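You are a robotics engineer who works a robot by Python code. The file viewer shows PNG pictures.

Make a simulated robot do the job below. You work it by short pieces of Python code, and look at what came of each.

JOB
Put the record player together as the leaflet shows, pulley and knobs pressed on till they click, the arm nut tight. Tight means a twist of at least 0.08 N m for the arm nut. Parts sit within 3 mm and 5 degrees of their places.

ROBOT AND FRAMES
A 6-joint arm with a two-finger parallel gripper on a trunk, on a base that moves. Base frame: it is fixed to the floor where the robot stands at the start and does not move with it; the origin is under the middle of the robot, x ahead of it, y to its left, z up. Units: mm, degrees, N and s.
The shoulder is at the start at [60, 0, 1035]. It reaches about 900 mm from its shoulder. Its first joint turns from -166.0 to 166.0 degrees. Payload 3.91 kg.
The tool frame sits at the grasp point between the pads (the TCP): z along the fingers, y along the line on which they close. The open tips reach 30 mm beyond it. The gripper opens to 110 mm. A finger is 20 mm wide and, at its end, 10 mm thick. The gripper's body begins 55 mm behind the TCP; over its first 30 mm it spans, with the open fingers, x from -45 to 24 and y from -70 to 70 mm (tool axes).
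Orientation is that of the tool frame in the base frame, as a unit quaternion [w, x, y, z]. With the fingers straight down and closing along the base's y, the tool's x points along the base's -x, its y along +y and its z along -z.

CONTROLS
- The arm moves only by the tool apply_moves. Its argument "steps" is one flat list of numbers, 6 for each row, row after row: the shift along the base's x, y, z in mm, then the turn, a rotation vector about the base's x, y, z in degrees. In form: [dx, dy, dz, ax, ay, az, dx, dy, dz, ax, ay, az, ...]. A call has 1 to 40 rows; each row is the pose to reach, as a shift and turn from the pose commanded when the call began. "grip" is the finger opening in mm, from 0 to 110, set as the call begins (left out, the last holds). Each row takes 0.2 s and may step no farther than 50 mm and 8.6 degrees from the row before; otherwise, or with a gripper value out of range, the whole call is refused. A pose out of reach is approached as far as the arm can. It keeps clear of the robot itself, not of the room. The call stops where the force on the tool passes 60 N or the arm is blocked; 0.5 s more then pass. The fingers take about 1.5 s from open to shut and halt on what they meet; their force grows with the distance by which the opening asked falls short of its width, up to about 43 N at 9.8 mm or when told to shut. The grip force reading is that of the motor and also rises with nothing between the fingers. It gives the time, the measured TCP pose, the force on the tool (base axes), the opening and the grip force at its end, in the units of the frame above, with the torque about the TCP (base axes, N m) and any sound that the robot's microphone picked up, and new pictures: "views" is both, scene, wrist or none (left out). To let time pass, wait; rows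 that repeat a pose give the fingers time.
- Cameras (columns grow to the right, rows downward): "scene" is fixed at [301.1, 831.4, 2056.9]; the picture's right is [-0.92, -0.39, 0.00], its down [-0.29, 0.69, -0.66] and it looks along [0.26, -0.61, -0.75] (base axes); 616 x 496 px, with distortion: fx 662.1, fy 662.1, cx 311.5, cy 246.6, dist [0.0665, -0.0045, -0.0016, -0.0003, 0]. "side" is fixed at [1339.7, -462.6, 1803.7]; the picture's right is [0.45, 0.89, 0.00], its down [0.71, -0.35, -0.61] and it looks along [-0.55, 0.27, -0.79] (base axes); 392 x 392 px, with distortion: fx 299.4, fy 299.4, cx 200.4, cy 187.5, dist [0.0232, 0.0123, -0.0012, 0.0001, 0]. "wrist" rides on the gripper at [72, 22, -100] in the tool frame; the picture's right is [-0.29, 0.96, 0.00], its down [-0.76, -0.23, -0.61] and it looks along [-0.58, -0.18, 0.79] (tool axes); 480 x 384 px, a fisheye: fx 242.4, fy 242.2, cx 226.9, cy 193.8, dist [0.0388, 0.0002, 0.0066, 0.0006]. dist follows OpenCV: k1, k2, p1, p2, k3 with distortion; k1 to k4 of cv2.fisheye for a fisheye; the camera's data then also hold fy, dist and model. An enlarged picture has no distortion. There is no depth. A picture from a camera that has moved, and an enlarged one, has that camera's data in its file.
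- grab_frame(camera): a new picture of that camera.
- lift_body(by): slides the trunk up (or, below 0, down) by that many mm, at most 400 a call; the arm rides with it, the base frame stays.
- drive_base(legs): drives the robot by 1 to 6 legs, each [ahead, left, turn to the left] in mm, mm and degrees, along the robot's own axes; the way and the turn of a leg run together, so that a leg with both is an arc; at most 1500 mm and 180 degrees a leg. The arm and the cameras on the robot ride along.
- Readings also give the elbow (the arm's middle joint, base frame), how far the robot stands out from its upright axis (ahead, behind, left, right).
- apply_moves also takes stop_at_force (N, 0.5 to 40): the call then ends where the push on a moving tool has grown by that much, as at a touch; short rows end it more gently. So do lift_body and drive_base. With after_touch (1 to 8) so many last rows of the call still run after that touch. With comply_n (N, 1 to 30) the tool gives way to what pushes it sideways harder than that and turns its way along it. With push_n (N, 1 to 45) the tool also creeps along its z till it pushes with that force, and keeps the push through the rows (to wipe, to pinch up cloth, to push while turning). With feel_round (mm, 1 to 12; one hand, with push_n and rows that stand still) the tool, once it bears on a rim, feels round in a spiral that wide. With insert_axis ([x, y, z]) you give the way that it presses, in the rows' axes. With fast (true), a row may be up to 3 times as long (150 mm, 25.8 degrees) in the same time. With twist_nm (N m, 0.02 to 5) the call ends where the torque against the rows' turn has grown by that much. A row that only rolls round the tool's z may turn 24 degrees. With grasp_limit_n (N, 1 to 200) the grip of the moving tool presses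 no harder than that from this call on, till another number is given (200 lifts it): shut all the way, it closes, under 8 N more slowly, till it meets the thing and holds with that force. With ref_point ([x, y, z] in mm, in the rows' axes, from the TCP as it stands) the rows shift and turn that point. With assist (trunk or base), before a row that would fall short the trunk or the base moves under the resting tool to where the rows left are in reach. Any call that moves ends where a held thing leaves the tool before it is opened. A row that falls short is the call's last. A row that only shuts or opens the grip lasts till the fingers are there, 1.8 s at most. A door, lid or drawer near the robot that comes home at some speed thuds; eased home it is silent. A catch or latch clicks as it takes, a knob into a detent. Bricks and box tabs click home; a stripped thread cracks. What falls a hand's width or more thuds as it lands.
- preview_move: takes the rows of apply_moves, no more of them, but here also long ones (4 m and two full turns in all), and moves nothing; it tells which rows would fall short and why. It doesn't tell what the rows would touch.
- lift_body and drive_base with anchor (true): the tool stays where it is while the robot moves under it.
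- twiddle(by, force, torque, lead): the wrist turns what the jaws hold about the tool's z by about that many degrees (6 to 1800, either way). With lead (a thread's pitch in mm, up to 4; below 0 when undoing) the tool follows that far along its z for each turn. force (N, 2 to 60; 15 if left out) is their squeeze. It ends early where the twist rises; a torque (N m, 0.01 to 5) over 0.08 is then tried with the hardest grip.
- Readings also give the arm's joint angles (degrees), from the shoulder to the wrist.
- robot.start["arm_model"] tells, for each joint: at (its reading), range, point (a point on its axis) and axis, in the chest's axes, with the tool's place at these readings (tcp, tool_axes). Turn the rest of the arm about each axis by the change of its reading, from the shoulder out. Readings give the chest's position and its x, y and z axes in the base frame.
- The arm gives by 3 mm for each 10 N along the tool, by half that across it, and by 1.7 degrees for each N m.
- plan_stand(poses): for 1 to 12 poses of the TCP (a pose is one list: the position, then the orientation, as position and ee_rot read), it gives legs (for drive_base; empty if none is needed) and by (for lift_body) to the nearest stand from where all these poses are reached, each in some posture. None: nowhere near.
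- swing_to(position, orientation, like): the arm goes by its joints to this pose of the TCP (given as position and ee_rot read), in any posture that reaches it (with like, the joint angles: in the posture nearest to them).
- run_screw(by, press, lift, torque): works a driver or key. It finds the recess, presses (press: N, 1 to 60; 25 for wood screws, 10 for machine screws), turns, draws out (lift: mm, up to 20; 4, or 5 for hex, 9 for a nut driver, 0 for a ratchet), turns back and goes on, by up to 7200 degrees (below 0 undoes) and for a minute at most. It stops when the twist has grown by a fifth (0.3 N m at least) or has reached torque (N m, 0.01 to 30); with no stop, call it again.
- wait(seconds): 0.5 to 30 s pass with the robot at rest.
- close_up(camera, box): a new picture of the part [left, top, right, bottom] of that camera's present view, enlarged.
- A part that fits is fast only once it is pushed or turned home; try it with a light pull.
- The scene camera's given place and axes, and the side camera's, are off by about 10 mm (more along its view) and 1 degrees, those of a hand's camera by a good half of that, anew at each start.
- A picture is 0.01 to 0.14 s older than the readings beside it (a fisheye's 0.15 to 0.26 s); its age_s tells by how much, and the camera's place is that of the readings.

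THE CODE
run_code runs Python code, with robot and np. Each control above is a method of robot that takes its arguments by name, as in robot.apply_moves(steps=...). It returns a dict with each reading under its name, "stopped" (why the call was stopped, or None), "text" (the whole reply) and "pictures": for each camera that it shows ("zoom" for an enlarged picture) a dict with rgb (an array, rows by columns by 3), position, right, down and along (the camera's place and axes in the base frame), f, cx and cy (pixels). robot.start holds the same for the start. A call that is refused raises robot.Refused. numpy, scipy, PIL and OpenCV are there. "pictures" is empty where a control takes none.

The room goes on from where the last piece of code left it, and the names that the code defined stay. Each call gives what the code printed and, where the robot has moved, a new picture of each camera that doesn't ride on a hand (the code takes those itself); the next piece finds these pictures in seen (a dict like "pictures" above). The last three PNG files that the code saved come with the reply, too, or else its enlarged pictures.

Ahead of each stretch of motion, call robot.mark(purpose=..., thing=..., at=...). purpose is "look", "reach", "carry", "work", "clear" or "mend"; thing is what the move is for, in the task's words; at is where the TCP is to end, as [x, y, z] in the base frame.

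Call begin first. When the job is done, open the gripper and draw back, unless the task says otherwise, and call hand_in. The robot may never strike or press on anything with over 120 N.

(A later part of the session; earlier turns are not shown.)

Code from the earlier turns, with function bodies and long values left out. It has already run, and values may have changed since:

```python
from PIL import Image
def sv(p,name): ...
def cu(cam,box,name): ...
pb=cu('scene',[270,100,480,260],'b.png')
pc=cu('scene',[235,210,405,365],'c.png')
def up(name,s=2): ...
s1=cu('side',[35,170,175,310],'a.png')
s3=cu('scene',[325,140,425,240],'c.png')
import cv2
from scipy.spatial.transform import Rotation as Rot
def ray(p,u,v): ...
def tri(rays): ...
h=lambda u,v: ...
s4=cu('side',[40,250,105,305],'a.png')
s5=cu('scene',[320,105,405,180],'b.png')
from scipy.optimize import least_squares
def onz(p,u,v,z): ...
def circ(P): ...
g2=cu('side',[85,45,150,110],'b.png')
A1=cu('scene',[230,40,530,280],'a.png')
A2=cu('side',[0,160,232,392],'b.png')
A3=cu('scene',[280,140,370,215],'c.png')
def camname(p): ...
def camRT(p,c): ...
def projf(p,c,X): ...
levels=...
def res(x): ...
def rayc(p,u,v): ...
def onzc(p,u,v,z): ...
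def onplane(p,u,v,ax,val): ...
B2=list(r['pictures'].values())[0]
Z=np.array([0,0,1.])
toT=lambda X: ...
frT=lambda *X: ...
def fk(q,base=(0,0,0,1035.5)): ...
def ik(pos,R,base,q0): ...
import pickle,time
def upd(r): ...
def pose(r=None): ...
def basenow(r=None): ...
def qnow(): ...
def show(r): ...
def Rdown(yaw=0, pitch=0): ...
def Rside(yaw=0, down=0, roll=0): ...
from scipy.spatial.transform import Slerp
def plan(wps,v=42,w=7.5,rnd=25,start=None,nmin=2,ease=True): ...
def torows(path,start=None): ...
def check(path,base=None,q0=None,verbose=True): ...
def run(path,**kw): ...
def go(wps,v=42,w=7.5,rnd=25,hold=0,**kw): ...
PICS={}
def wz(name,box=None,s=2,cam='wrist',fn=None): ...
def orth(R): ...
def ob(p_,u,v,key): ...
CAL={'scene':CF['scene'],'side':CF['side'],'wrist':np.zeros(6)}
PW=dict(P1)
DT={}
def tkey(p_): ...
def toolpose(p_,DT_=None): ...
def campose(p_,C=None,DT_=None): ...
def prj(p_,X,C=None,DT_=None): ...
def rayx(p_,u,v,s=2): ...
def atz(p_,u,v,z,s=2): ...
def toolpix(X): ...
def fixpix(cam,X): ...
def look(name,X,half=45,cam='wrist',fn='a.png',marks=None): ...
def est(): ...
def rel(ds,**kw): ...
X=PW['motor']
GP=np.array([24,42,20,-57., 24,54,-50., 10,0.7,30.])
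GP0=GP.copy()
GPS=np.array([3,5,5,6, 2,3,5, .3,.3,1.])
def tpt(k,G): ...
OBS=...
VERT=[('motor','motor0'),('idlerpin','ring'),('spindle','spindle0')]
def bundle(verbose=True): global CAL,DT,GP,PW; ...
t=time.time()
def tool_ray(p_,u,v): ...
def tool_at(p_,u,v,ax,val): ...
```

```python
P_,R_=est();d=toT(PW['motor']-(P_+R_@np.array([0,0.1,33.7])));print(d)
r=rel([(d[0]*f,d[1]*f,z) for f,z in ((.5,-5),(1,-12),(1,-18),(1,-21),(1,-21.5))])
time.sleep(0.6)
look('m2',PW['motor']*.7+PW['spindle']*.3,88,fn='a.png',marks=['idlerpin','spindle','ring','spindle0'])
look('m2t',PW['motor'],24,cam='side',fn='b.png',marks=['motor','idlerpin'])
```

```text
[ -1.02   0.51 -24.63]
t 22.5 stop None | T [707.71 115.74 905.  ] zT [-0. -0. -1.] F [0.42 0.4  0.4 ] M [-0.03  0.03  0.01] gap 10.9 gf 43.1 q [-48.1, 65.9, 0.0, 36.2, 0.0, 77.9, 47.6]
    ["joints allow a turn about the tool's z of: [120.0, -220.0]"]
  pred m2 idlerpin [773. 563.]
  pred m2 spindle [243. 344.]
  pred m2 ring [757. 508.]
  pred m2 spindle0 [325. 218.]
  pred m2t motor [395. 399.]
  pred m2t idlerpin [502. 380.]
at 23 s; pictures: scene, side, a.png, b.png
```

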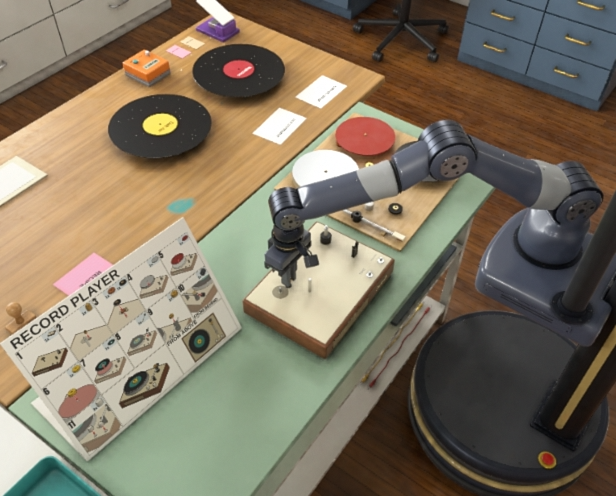

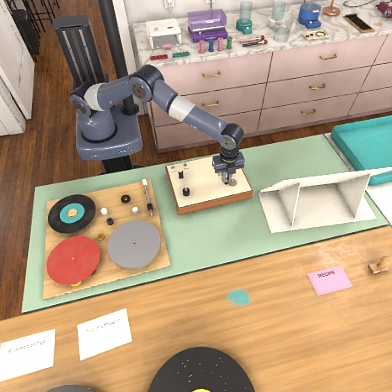

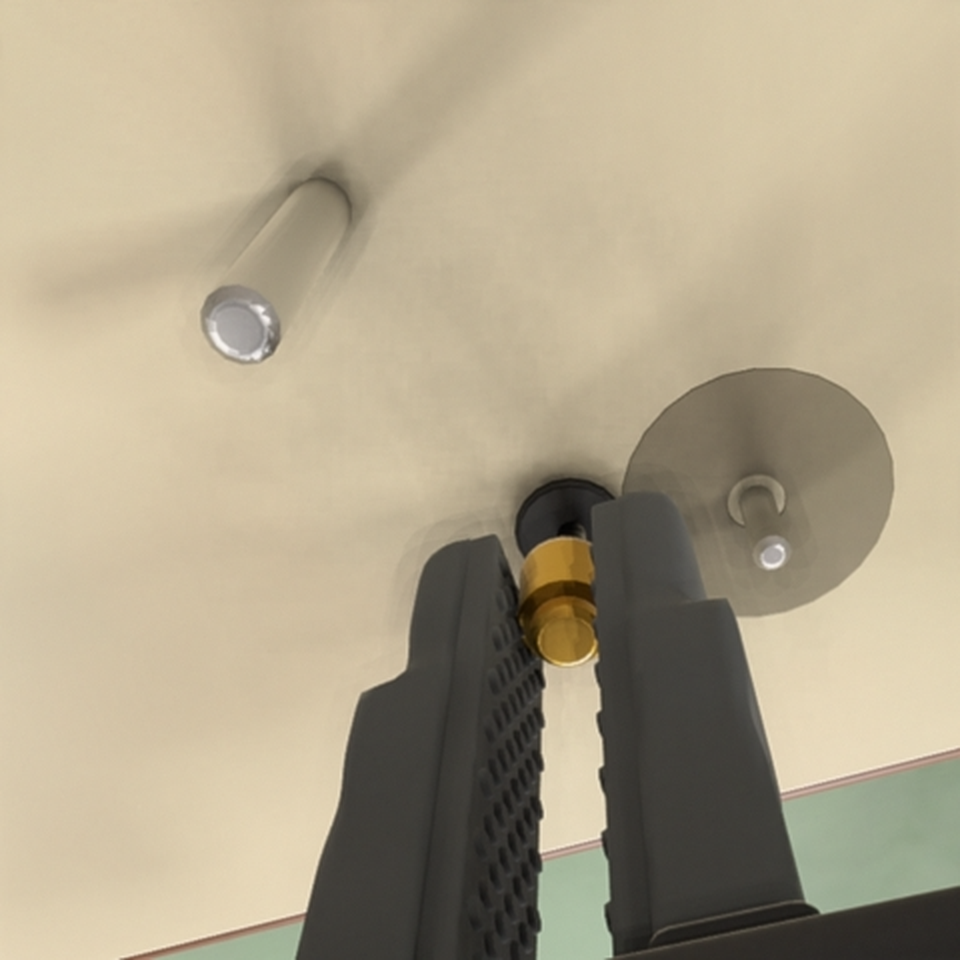

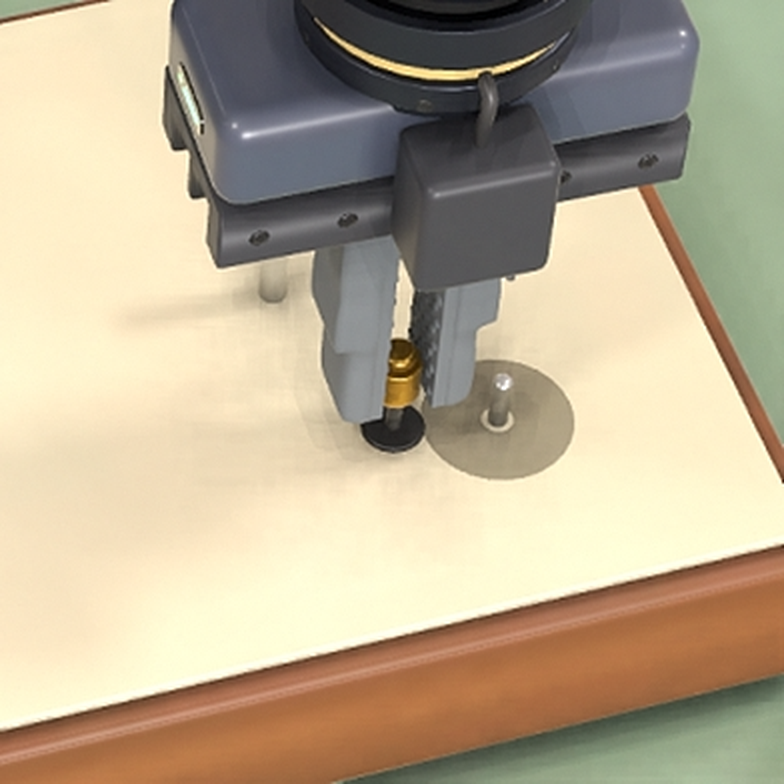

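```python
ob('m2',238,327,'spindle');ob('m2',772,555,'idlerpin');ob('m2',756,501,'ring');ob('m2',321,207,'spindle0')
for u_,v_,k in [(259,238,('so',-1,-1)),(348,219,('si',-1,-1)),(648,160,('so',-1,1)),(503,381,'idlerpin'),(498,420,'ring')]: ob('m2t',u_,v_,k)
bundle()
P_,R_=est();d=toT(PW['motor']-(P_+R_@np.array([0,0.1,33.7])));print(d,toT(P_))
```

```text
rms 0.62 {'scene': ([2.8, -3.4, 5.7], [-0.61, 0.78, 0.6]), 'side': ([1.2, 1.4, -3.0], [-0.08, 0.03, 0.11]), 'wrist': ([1.0, -0.8, -1.4], [-0.52, 0.4, -0.02])} GP [ 23.56  45.87  25.1  -63.36  22.67  54.84 -54.42   9.7    0.87  30.35]
outliers [('side', 'boardc1', [-0.1, -2.1]), ('side', 'pl4', [0.3, -1.8]), ('scene', ('pad', np.int64(1), np.float64(-1.0), np.float64(30.4)), [-0.9, -0.2])]
DT [([0.9, 0.8, -0.5], [-0.06, -0.14, 0.04]), ([-0.6, 0.2, 1.3], [0.24, -0.12, -0.02]), ([0.1, -0.2, 0.1], [-0.0, -0.0, 0.0]), ([-0.4, -0.4, -0.1], [-0.0, 0.0, -0.0]), ([-0.1, -0.5, 0.2], [0.12, 0.1, -0.03]), ([0.4, 0.2, -0.3], [0.04, -0.01, 0.04])]
[ 0.9   0.38 -2.72] [708.07 115.98 904.71]
at 23 s; pictures: none, as the robot has not moved
```

```python
robot.mark(purpose='work',thing='pulley',at=[PW['motor'][0],PW['motor'][1],892])
r=rel([(0.75,0.3,-z) for z in (0.8,2,3,4,5,6,7.2,8.4,9.6,10.8,12,13,14,15)],stop_at_force=6)
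```

```text
t 25.6 stop None | T [708.86 117.02 893.  ] zT [-0. -0. -1.] F [-2.12  1.28  2.9 ] M [ 0.04 -0.02 -0.01] gap 10.9 gf 43.0 q [-48.0, 66.9, 0.0, 36.6, 0.2, 76.5, 47.5]
    ["joints allow a turn about the tool's z of: [120.0, -220.0]", 'heard: snap']
at 26 s; pictures: scene, side
```

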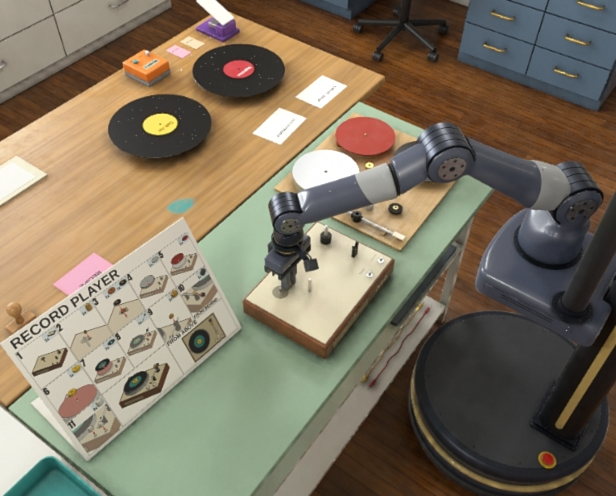

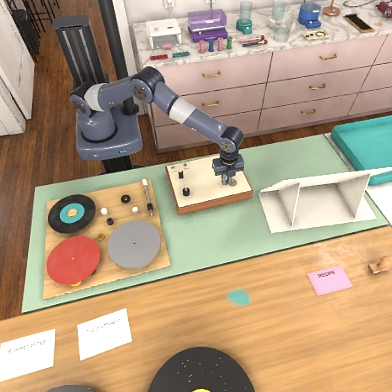

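```python
r=rel([(0,0,-1),(0,0,-2),(0,0,-2),(0,0,-2)])
r=rel([(0,0,z) for z in (2,3.5,4.5,5.5,6.2,6.9)],stop_at_force=14)
time.sleep(0.5)
look('m3t',PW['motor'],24,cam='side',fn='a.png')
```

```text
t 26.5 stop None | T [708.76 117.   893.  ] zT [-0. -0. -1.] F [-2.11  0.77  7.8 ] M [ 0.01  0.01 -0.01] gap 10.9 gf 43.1 q [-48.0, 67.0, 0.0, 36.5, 0.1, 76.5, 47.5]
    ['mean force: [-1.33, 1.05, 7.66]', "joints allow a turn about the tool's z of: [120.0, -220.0]"]
t 27.9 stop None | T [708.86 117.02 893.  ] zT [-0. -0. -1.] F [-0.89  2.67 -3.8 ] M [0.07 0.06 0.  ] gap 10.8 gf 42.9 q [-48.0, 66.8, 0.0, 36.7, 0.2, 76.6, 47.5]
    ["joints allow a turn about the tool's z of: [120.0, -220.0]"]
at 28 s; pictures: scene, side, a.png
```

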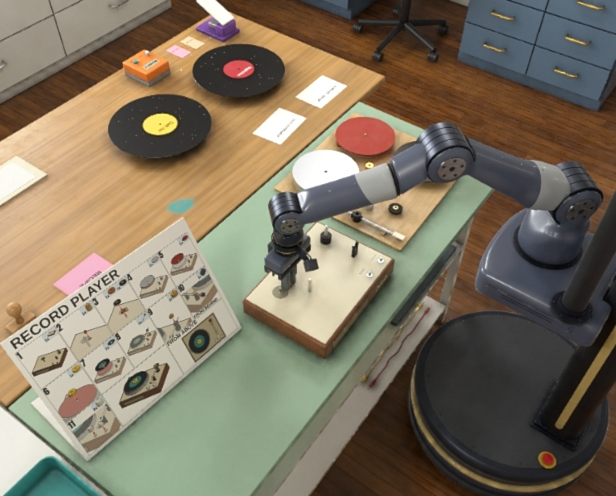

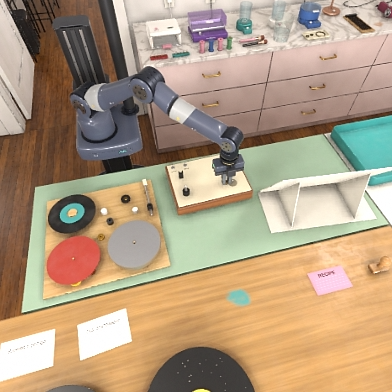

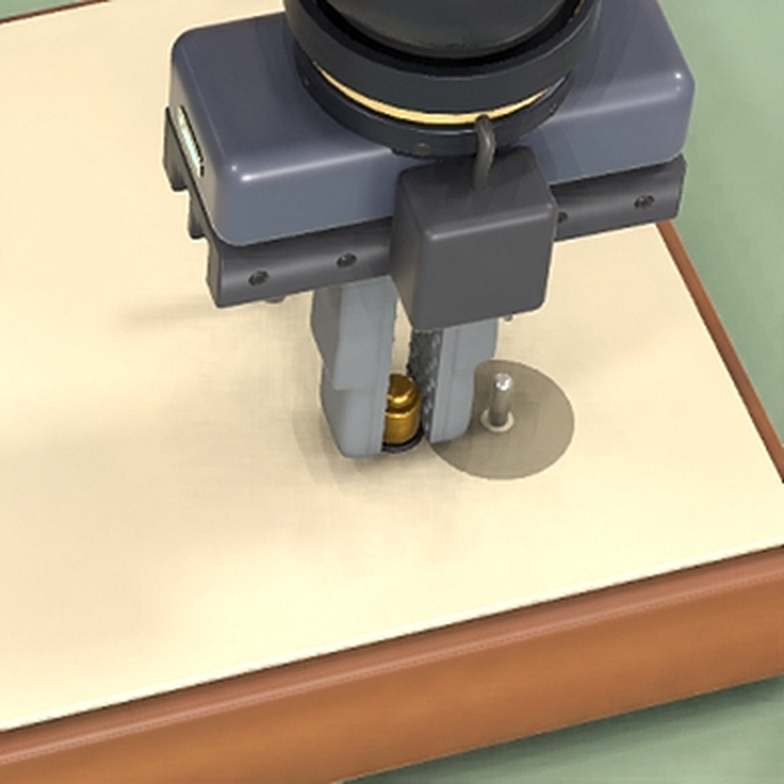

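```python
from scipy.ndimage import map_coordinates,gaussian_filter
for p_ in (s1,s3,s4,s5,A1,A2,A3,pb): p_.setdefault('cam',camname(p_))
def circ3(c,R,n=None,N=180):
    n=np.array([0,0,1.]) if n is None else np.array(n)/np.linalg.norm(n)
    a=np.cross([0,1,0],n);a/=np.linalg.norm(a);b=np.cross(n,a);t=np.linspace(0,2*np.pi,N,endpoint=False)
    E=np.outer(np.cos(t),a)+np.outer(np.sin(t),b);return np.array(c)+R*E,E
def edges(p_,c,R,n=None,side='all',rng=4,thr=4,N=180,lim=0.25):
    if isinstance(p_,str): p_=PICS[p_]
    im=gaussian_filter(np.asarray(p_['rgb']).astype(float),(0.6,0.6,0));H,W=im.shape[:2]
    X,E=circ3(c,R,n,N);uv=prj(p_,X)[0];tg=np.roll(uv,-1,0)-np.roll(uv,1,0);nr=np.c_[tg[:,1],-tg[:,0]];nr/=np.linalg.norm(nr,axis=1)[:,None]
    tc=campose(p_)[1]-X;nn=np.array([0,0,1.]) if n is None else np.array(n)/np.linalg.norm(n);tc=tc-np.outer(tc@nn,nn);fc=(E*tc).sum(1)/np.linalg.norm(tc,axis=1)
    out=[];s=np.arange(-rng,rng+.01,.25)
    for i in range(N):
        if side=='near' and fc[i]<lim or side=='far' and fc[i]>-0.05: continue
        q=uv[i]+np.outer(s,nr[i])
        if q.min()<1 or q[:,0].max()>W-2 or q[:,1].max()>H-2: continue
        pr=np.stack([map_coordinates(im[...,k],[q[:,1],q[:,0]],order=1) for k in range(3)],1)
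        gq=np.linalg.norm(pr[4:]-pr[:-4],axis=1);j=gq.argmax()
        if gq[j]<thr or j==0 or j==len(gq)-1: continue
        lo,hi=max(j-3,0),min(j+4,len(gq));w_=np.maximum(gq[lo:hi]-.6*gq[j],0)
        out.append(uv[i]+nr[i]*(s[2:-2][lo:hi]@w_/w_.sum()))
    return np.array(out).reshape(-1,2)
def cres(p_,uv,c,R,n=None):
    n=np.array([0,0,1.]) if n is None else np.array(n)/np.linalg.norm(n)
    Rc,t=campose(p_);d=np.c_[(uv[:,0]-p_['cx'])/p_['f'],(uv[:,1]-p_['cy'])/p_['f'],np.ones(len(uv))]@Rc.T
    X=t+d*(((c-t)@n)/(d@n))[:,None];e=X-c;rr=np.linalg.norm(e,axis=1);e/=rr[:,None];dn=d/np.linalg.norm(d,axis=1)[:,None]
    tg=np.cross(n,e);m=np.cross(tg,dn);m/=np.linalg.norm(m,axis=1)[:,None]
    return (rr-R)*np.abs((m*e).sum(1))
def fitdisc(pics,c,R,th,topside='far',bottom=True,tilt=False,n0=(0,0,1),rngs=(5,3,2),fix={},N=180):
    pics=[PICS[p_] if isinstance(p_,str) else p_ for p_ in pics]
    n0=np.array(n0,float);x=np.r_[c,R,th,n0[:2]/n0[2]];x00=x.copy()
    for rng in rngs:
        nv=lambda x:np.array([x[5],x[6],1])/np.linalg.norm([x[5],x[6],1])
        D=[(p_,0,edges(p_,x[:3],x[3],nv(x),topside,rng,N=N)) for p_ in pics]
        if bottom: D+=[(p_,1,edges(p_,x[:3]-nv(x)*x[4],x[3],nv(x),'near',rng,N=N)) for p_ in pics]
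        def f(x):
            o=[cres(p_,uv,x[:3]-b*x[4]*nv(x),x[3],nv(x))/.15 for p_,b,uv in D if len(uv)]
            o.append([(x[4]-th)/(5 if bottom else .001)]);o.append((x[5:]-x00[5:])/(1 if tilt else 1e-5))
            o.append([(x[i]-x00[i])/s_ for i,s_ in fix.items()])
            return np.concatenate(o)
        s=least_squares(f,x,loss='cauchy',x_scale=[1,1,1,1,1,.01,.01]);x=s.x
    print('disc c',toT(x[:3]),'R %.2f th %.2f'%(x[3],x[4]),'n',toT(nv(x)).round(3).tolist(),'npts',[len(d[2]) for d in D],'med %.2f'%(np.median(np.abs(s.fun))*.15))
    return x[:3],x[3],x[4],nv(x)
MAT=fitdisc([s5,s4,s1],PW['mat'],89,3)
PLA=fitdisc([A3,s1],PW['platter']-[0,0,1],91,20,topside='all')
REC=fitdisc([s3,pb,s1,PICS['p1c']],PW['record']-[0,0,1],88,1.5)
WA=circ([atz(s5,*q,813) for q in [(272,492),(267,510),(280,530),(305,541)]]);print(toT([*WA[0],0]),WA[1])
```

```text
disc c [ 879.71 -481.66  833.07] R 87.92 th 3.05 n [0.0, -0.0, 1.0] npts [90, 42, 95, 63, 57, 59] med 0.10
disc c [ 874.71 -272.63  843.05] R 91.90 th 21.91 n [0.0, 0.0, 1.0] npts [179, 180, 72, 60] med 0.10
disc c [ 684.97 -489.01  831.91] R 87.40 th -0.00 n [0.0, -0.0, 1.0] npts [51, 91, 93, 115, 51, 73, 69, 48] med 0.13
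[ 930.01 -428.1     0.  ] 11.834438171439075
at 28 s; pictures: none, as the robot has not moved
```

```python
def rimpose(c,R,zmid,yaw,phi,depth,rs):
    d=frT(np.cos(np.radians(yaw)),np.sin(np.radians(yaw)),0);s=rs+R-depth+30;ph=np.radians(phi)
    P_=np.array([c[0],c[1],zmid])-d*(s*np.cos(ph)-rs)+Z*s*np.sin(ph)
    return P_,Rside(yaw,phi),d
GM,RM,dM=rimpose(MAT[0],88,831.5,55,9,15,22);print(toT(GM))
pre=GM-dM*55
P_,R_=pose()
wps=[(P_+Z*70,R_),(frT(680,-150,1010),Slerp([0,1],Rot.from_matrix([R_,RM]))(0.25).as_matrix()),(frT(740,-520,975),Slerp([0,1],Rot.from_matrix([R_,RM]))(0.8).as_matrix()),(pre+Z*50-dM*10,RM),(pre,RM)]
path=plan(wps);Q,e=check(path)
def links(Q,base=None,step=2):
    for q in list(Q[::step])+[Q[-1]]:
        p_,R_,pp=fk(q,base or basenow());print(q.round(),'tcp',toT(p_).round(),'wrist',toT(pp[4]).round(),'elbow',toT(pp[2]).round(),'cam',toT(p_+R_@[72,22,-100]).round())
links(Q)
print(robot.preview_move(steps=torows(path))['text'])
print(check([(GM,RM)],q0=Q[-1]))
```

```text
[ 821.52 -564.77  851.05]
rows 23 ik err 0.0 qmin [-48.  22.  33.  -0.  49. -45.] qmax [ 47.  79. 101.  76.  93.  48.] end [ 46.  79.  55.  76.  92. -44.] maxstep 13.0
[-48.  66.  35.  -0.  79.  48.] tcp [709. 117. 907.] wrist [ 709.  118. 1112.] elbow [ 493. -122. 1208.] cam [ 637.  139. 1007.]
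[-46.  58.  41.   1.  80.  47.] tcp [706.  93. 967.] wrist [ 705.   88. 1172.] elbow [ 479. -149. 1254.] cam [ 634.  113. 1067.]
[-40.  43.  65.   5.  65.  41.] tcp [697.  11. 982.] wrist [ 689.  -15. 1185.] elbow [ 452. -214. 1320.] cam [ 622.   24. 1081.]
[-32.  32.  82.  11.  55.  31.] tcp [689. -71. 996.] wrist [ 672. -118. 1195.] elbow [ 420. -272. 1359.] cam [ 610.  -66. 1094.]
[-20.  24.  93.  20.  51.  16.] tcp [ 682. -153. 1008.] wrist [ 656. -220. 1200.] elbow [ 388. -319. 1380.] cam [ 601. -155. 1103.]
[ -4.  22. 100.  37.  49.  -7.] tcp [ 694. -235. 1002.] wrist [ 653. -332. 1178.] elbow [ 386. -352. 1383.] cam [ 607. -248. 1091.]
[ 12.  26. 101.  51.  55. -28.] tcp [ 707. -318.  994.] wrist [ 651. -439. 1150.] elbow [ 406. -387. 1375.] cam [ 615. -339. 1076.]
[ 26.  33.  97.  58.  65. -40.] tcp [ 721. -400.  986.] wrist [ 648. -541. 1116.] elbow [ 434. -437. 1355.] cam [ 623. -428. 1059.]
[ 37.  43.  88.  63.  77. -45.] tcp [ 734. -482.  979.] wrist [ 646. -638. 1079.] elbow [ 458. -496. 1321.] cam [ 630. -516. 1041.]
[ 43.  56.  75.  68.  86. -45.] tcp [ 755. -554.  949.] wrist [ 653. -718. 1017.] elbow [ 484. -557. 1261.] cam [ 647. -590.  999.]
[ 47.  72.  59.  75.  93. -42.] tcp [ 782. -611.  899.] wrist [ 666. -777.  932.] elbow [ 507. -606. 1175.] cam [ 669. -648.  937.]
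[ 46.  79.  55.  76.  92. -44.] tcp [ 790. -610.  851.] wrist [ 674. -776.  883.] elbow [ 519. -614. 1136.] cam [ 676. -647.  888.]
[ 46.  79.  55.  76.  92. -44.] tcp [ 790. -610.  851.] wrist [ 674. -776.  883.] elbow [ 519. -614. 1136.] cam [ 676. -647.  888.]
every row is in reach
rows 1 ik err 0.0 qmin [ 41.  78.  57.  79.  88. -45.] qmax [ 41.  78.  57.  79.  88. -45.] end [ 41.  78.  57.  79.  88. -45.] maxstep 0
(array([[ 40.7 ,  77.72,  57.1 ,  79.49,  87.79, -45.07]]), np.float64(2.8195092763689756e-13))
at 28 s; pictures: scene, side
```

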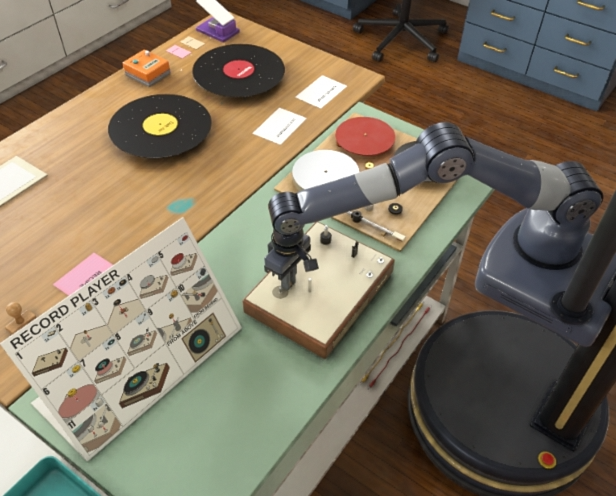

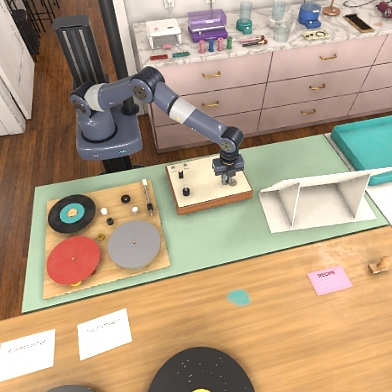

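```python
robot.mark(purpose='clear',thing='pulley',at=list(pose()[0]+Z*45))
r=rel([(0,0,-1.5),(0,0,-1.5),(0,0,0),(0,0,12),(0,0,40)],grip=19)
robot.mark(purpose='reach',thing='mat, which covers the washer',at=list(GM))
P_,R_=pose()
wps[0]=(frT(705,95,965),R_)
r=go(wps,grip=46)
time.sleep(0.6)
wz('k1',fn='a.png')
look('k1s',pose()[0]+dM*20,55,cam='scene',fn='b.png')
look('k1t',pose()[0]+dM*30,40,cam='side',fn='c.png')
```

```text
t 29.4 stop None | T [710.94 116.86 935.5 ] zT [ 0.  0. -1.] F [-0.34  0.13 -0.3 ] M [-0.05  0.02  0.06] gap 18.8 gf 0.1 q [-48.0, 64.2, 0.0, 34.1, 0.1, 81.5, 47.8]
    ["joints allow a turn about the tool's z of: [120.0, -220.0]"]
t 34.7 stop None | T [ 786.78 -610.11  849.6 ] zT [ 0.57  0.81 -0.16] F [-0.02  0.1   0.7 ] M [ 0.   -0.01 -0.02] gap 45.9 gf 0.1 q [46.3, 78.4, 0.0, 55.6, 75.7, 91.7, -45.2]
    ["joints allow a turn about the tool's z of: [210.0, -120.0]"]
at 35 s; pictures: scene, side, a.png, b.png, c.png
```

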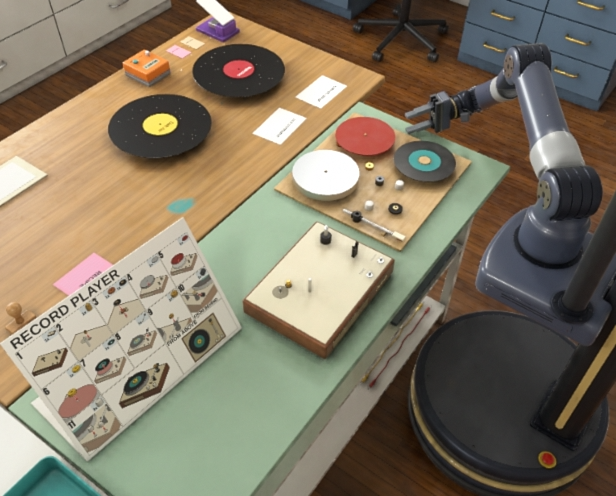

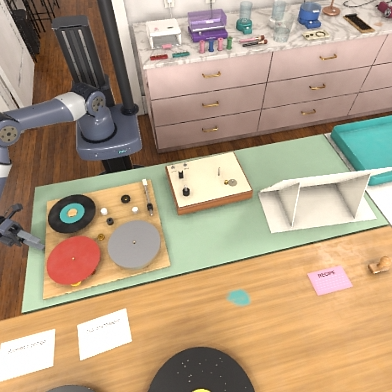

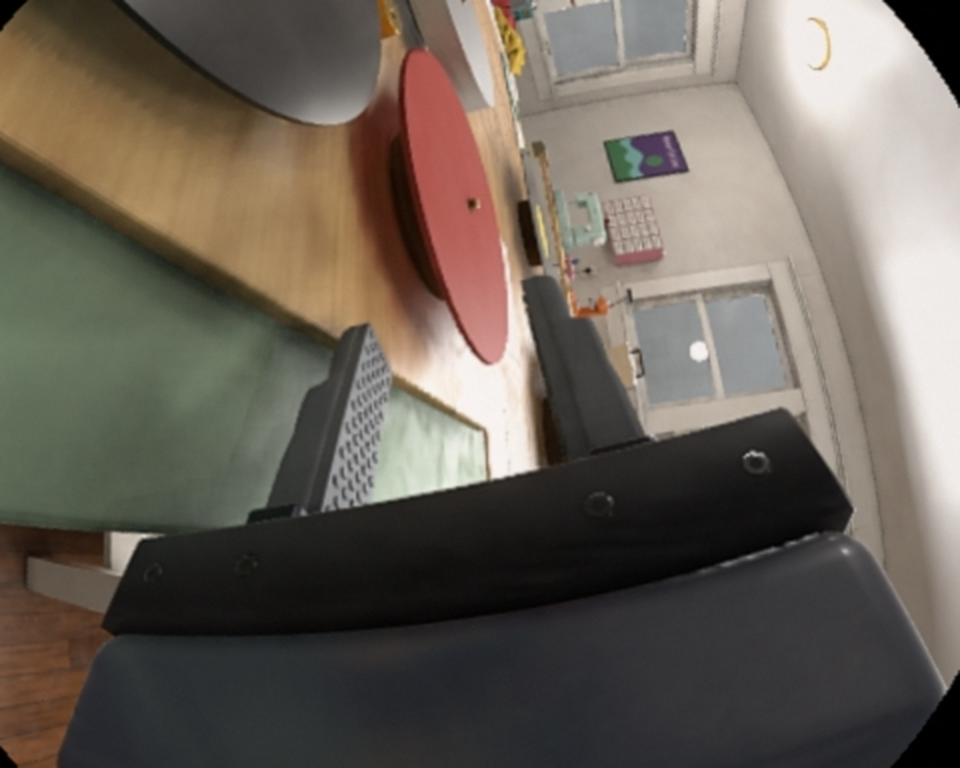

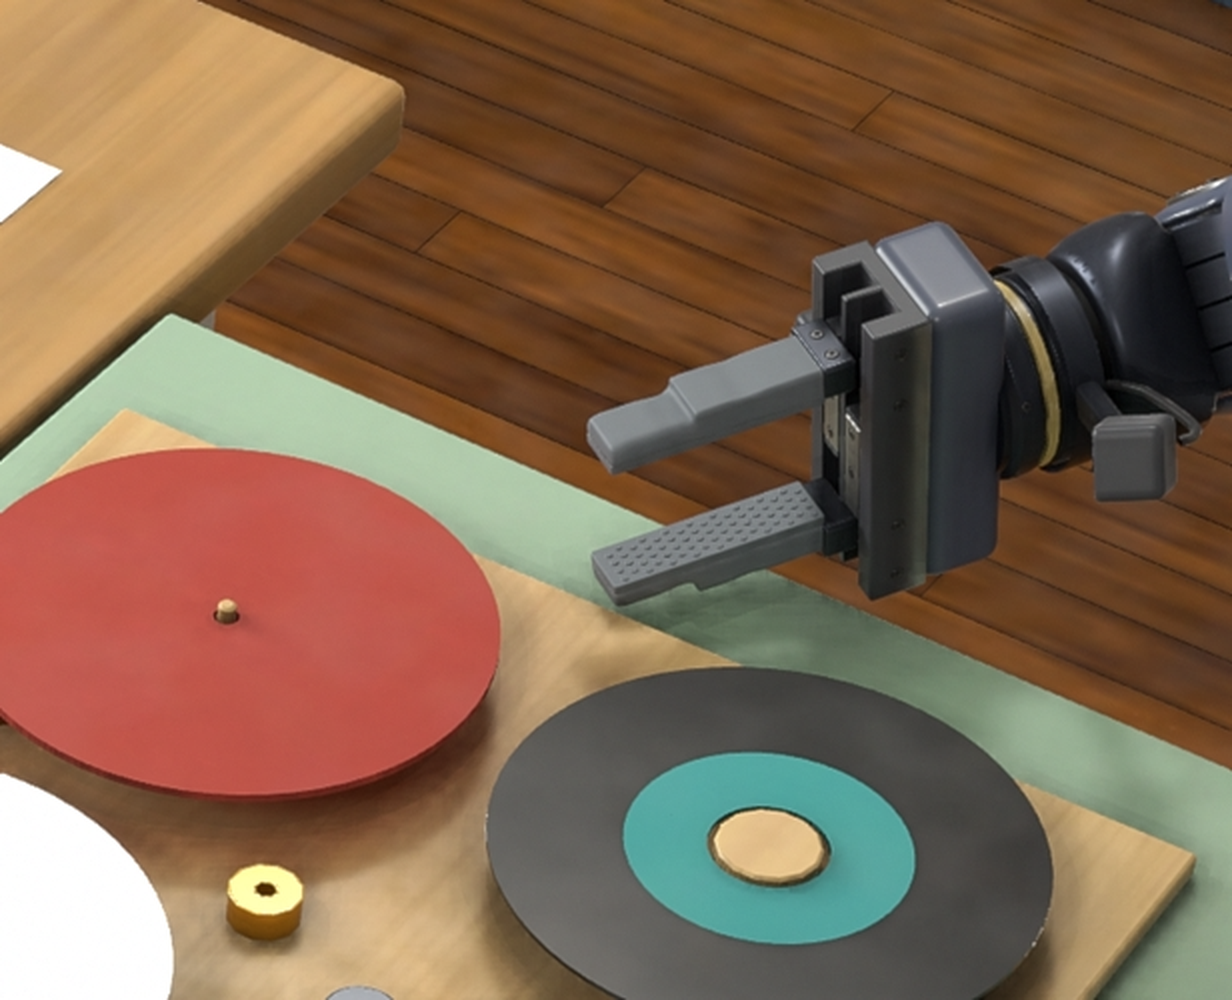

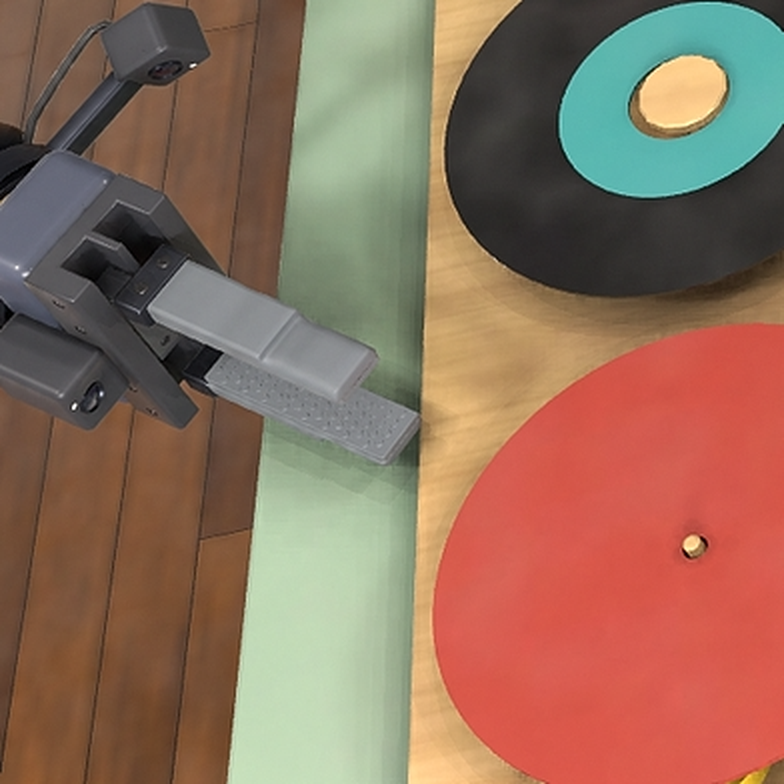

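```python
def over(name,circles=[],points=[],fn='o.png',gam=1.0):
    p_=PICS[name] if isinstance(name,str) else name
    a=(255*(np.asarray(p_['rgb'])/255.)**gam).astype(np.uint8)
    im=np.array(Image.fromarray(a).resize((a.shape[1]*2,a.shape[0]*2),Image.LANCZOS))
    for c in circles:
        uv,d=prj(p_,circ3(*c,N=120)[0])
        for q in uv[d>0]*2+.5: cv2.circle(im,(int(q[0]*16),int(q[1]*16)),14,(0,255,255),-1,cv2.LINE_AA,4)
    for X in points:
        q=prj(p_,X)[0]*2+.5;cv2.drawMarker(im,(int(round(q[0])),int(round(q[1]))),(0,255,0),cv2.MARKER_CROSS,10,1)
    Image.fromarray(im).save(fn)
wz('k1a',[130,15,300,185])
over('k1a',[(MAT[0],88)],fn='a.png',gam=.6)
wz('k1b',[160,0,260,100]);over('k1b',[(PLA[0],92),(PLA[0]-22*Z,92)],fn='b.png',gam=.6)
look('k1c',PW['motor'],30,cam='side',fn='c.png')
```

```text
at 35 s; pictures: a.png, b.png, c.png
```

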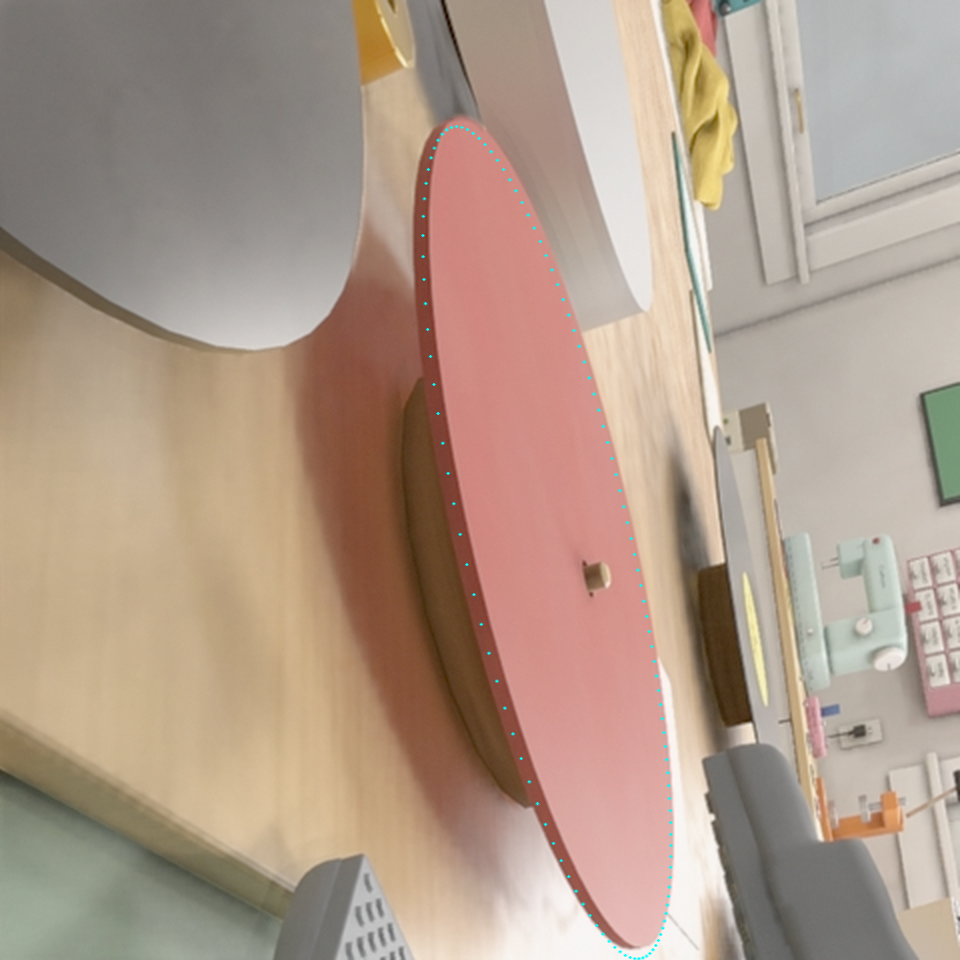

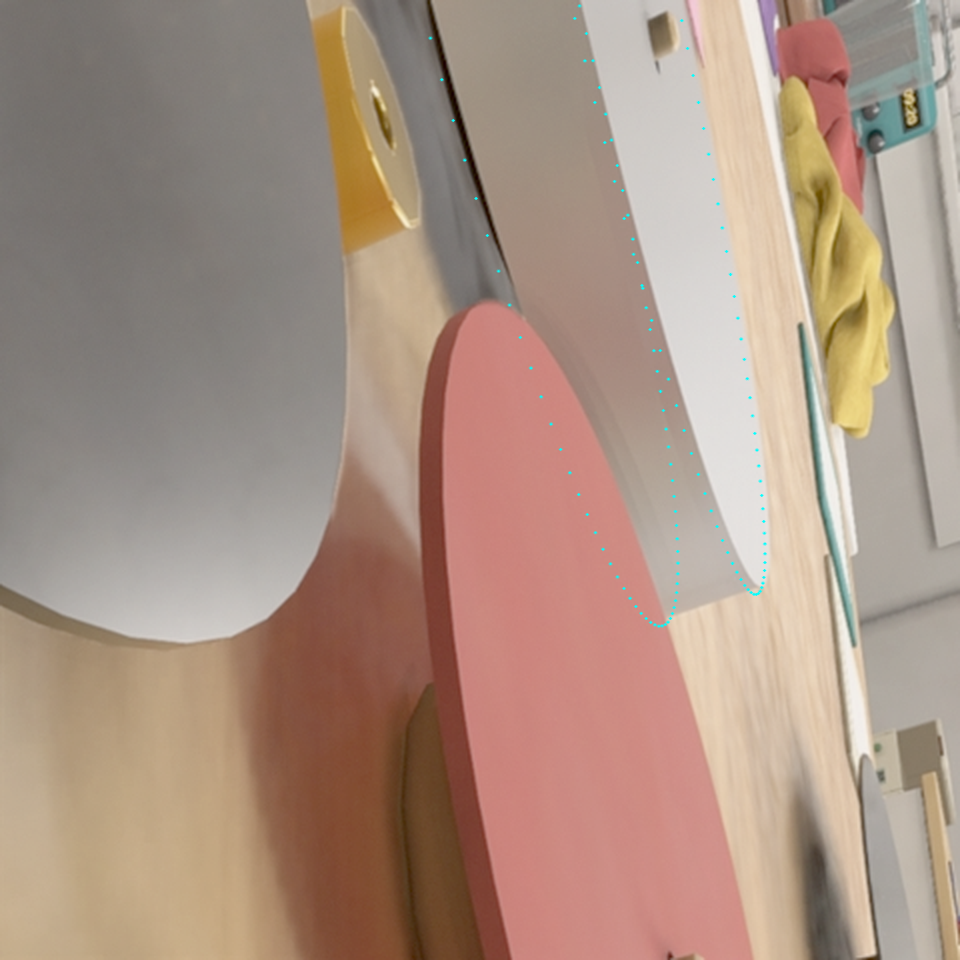

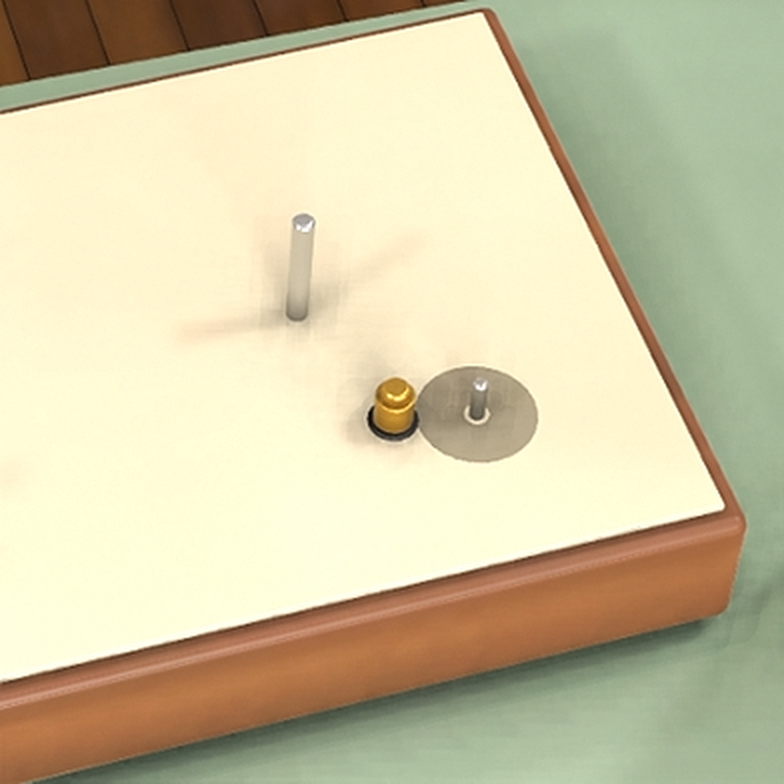

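```python
ob('k1a',607,576,'matpeg');ob('k1s',227,606,'matpeg');ob('k1t',691,545,'matpeg');ob(s5,653,384,'matpeg');ob(s4,398,161,'matpeg')
ob('k1b',676,29,'plapeg');ob(A3,627,406,'plapeg');ob(s1,552,402,'plapeg');ob('k1b',381,116,'nut');ob('k1s',265,889,'nut')
G=45.9
for u_,v_,k in [(363,855,('pad',1,-1,G)),(702,760,('pad',1,1,G))]: ob('k1a',u_,v_,k)
for u_,v_,k in [(900,355,('so',1,1)),(899,405,('si',1,1)),(897,526,('si',1,-1)),(896,573,('so',1,-1)),(872,336,('rail',1,1)),(821,269,('rail',-1,1)),(871,600,('rail',1,-1)),(616,587,('pad',1,-1,G)),(592,553,('pad',-1,-1,G)),(612,474,('pad',1,1,G))]: ob('k1s',u_,v_,k)
for u_,v_,k in [(59,303,('so',-1,1)),(81,330,('si',-1,1)),(133,390,('si',-1,-1)),(152,411,('so',-1,-1)),(182,429,('rail',-1,-1)),(165,196,('rail',1,1)),(417,413,('pad',1,-1,G)),(386,456,('pad',-1,-1,G))]: ob('k1t',u_,v_,k)
OBS=[o for o in OBS if not(isinstance(o[2],str) and o[2] in('mat','platter'))]
bundle()
for k in ['matpeg','plapeg','boardc2','boardc3','boardc4','tabc1','tabc2','spindle','ring']: print(k,toT(PW[k]))
MAT=fitdisc([s5,s4,'k1s','k1t','k1a'],MAT[0],88,3)
PLA=fitdisc([A3,s1,'k1b'],PLA[0],92,22,topside='all')
zb=PW['boardc4'][2]
S=[atz('k1a',*q,zb) for q in [(404,410),(403,470),(414,570),(440,665),(478,750),(510,795)]];print('stand r',[round(np.linalg.norm((q-MAT[0])[:2]),1) for q in S])
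S=[atz('k1b',*q,zb) for q in [(428,10),(445,90),(470,175),(497,250)]];print('pl stand r',[round(np.linalg.norm((q-PLA[0])[:2]),1) for q in S])
print(toT(est()[0]))
```

```text
rms 0.71 {'scene': ([2.7, -4.2, 6.0], [-0.59, 0.77, 0.6]), 'side': ([0.0, 1.7, -2.1], [-0.08, -0.02, 0.12]), 'wrist': ([0.9, -0.7, -1.9], [-0.5, 0.41, -0.01])} GP [ 23.41  45.85  25.12 -63.93  22.49  54.86 -55.19   9.62   0.86  29.67]
outliers [('side', 'boardc1', [-0.1, -2.0]), ('side', 'pl4', [0.3, -1.8]), ('scene', ('pad', np.int64(1), np.float64(-1.0), np.float64(30.4)), [-0.9, -0.2]), ('scene', ('rail', -1, 1), [-2.9, -3.2]), ('side', ('pad', -1, -1, 45.9), [-1.5, 0.6])]
DT [([-0.6, 0.4, 1.3], [0.26, -0.12, -0.01]), ([0.1, -0.0, 0.0], [-0.0, -0.0, 0.0]), ([-0.3, -0.2, -0.1], [-0.0, 0.0, -0.0]), ([-0.2, -0.6, 0.3], [0.14, 0.09, -0.01]), ([0.3, 0.2, -0.2], [0.03, -0.01, 0.05]), ([0.1, -0.6, -0.0], [-0.07, 0.1, -0.04])]
matpeg [ 879.89 -481.19  838.24]
plapeg [ 874.25 -271.7   848.45]
boardc2 [ 574.76 -175.85  807.75]
boardc3 [ 585.91 -593.04  807.81]
boardc4 [ 983.25 -582.32  808.  ]
tabc1 [1006.86 -645.95  800.15]
tabc2 [ 491.25 -648.41  800.17]
spindle [659.67  99.93 901.91]
ring [712.42 142.22 857.37]
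disc c [ 879.57 -481.19  833.72] R 88.09 th 2.43 n [0.0, 0.0, 1.0] npts [90, 43, 74, 74, 103, 63, 51, 47, 4, 57] med 0.09
disc c [ 874.6  -272.46  843.77] R 91.84 th 21.86 n [0.0, 0.0, 1.0] npts [179, 180, 91, 72, 60, 12] med 0.11
stand r [np.float64(47.5), np.float64(44.6), np.float64(44.2), np.float64(43.7), np.float64(43.8), np.float64(46.3)]
pl stand r [np.float64(28.6), np.float64(29.3), np.float64(29.0), np.float64(29.5)]
[ 786.9  -610.73  849.58]
at 35 s; pictures: none, as the robot has not moved
```

```python
def goe(wps,v=42,w=7.5,rnd=25,hold=0,**kw):
    s_=est();path=plan(wps,v,w,rnd,start=s_);path+=[path[-1]]*hold
    Q,e=check(path,verbose=False);assert e<3,('ik',e)
    r=upd(robot.apply_moves(steps=torows(path,s_),**kw));show(r);return r
GM,RM,dM=rimpose(MAT[0],88,832.5,55,7.5,15,44);print(toT(GM))
robot.mark(purpose='reach',thing='mat, which covers the washer',at=list(GM))
r=goe([(GM,RM)],v=14,stop_at_force=5)
if not r['stopped']:
    r=rel([(0,0,0)],grip=0,grasp_limit_n=30)
time.sleep(0.6)
wz('k2',fn='a.png')
look('k2s',MAT[0]-dM*40,55,cam='scene',fn='b.png')
```

```text
[ 821.21 -564.53  851.69]
t 37.5 stop None | T [ 822.92 -563.31  851.5 ] zT [ 0.56  0.82 -0.13] F [ 0.45  0.3  -0.5 ] M [ 0.   -0.01  0.03] gap 45.9 gf 0.1 q [40.5, 78.4, 0.0, 56.6, 80.6, 89.2, -45.5]
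    ["joints allow a turn about the tool's z of: [210.0, -120.0]"]
t 39.8 stop None | T [ 822.96 -563.    851.1 ] zT [ 0.56  0.82 -0.13] F [ 0.3  -0.45 -0.3 ] M [-0.03 -0.01 -0.07] gap 2.2 gf 26.2 q [40.5, 78.4, 0.0, 56.7, 80.6, 89.2, -45.6]
    ['mean force: [-0.05, 0.09, 0.0]', "joints allow a turn about the tool's z of: [210.0, -120.0]"]
at 40 s; pictures: scene, side, a.png, b.png
```

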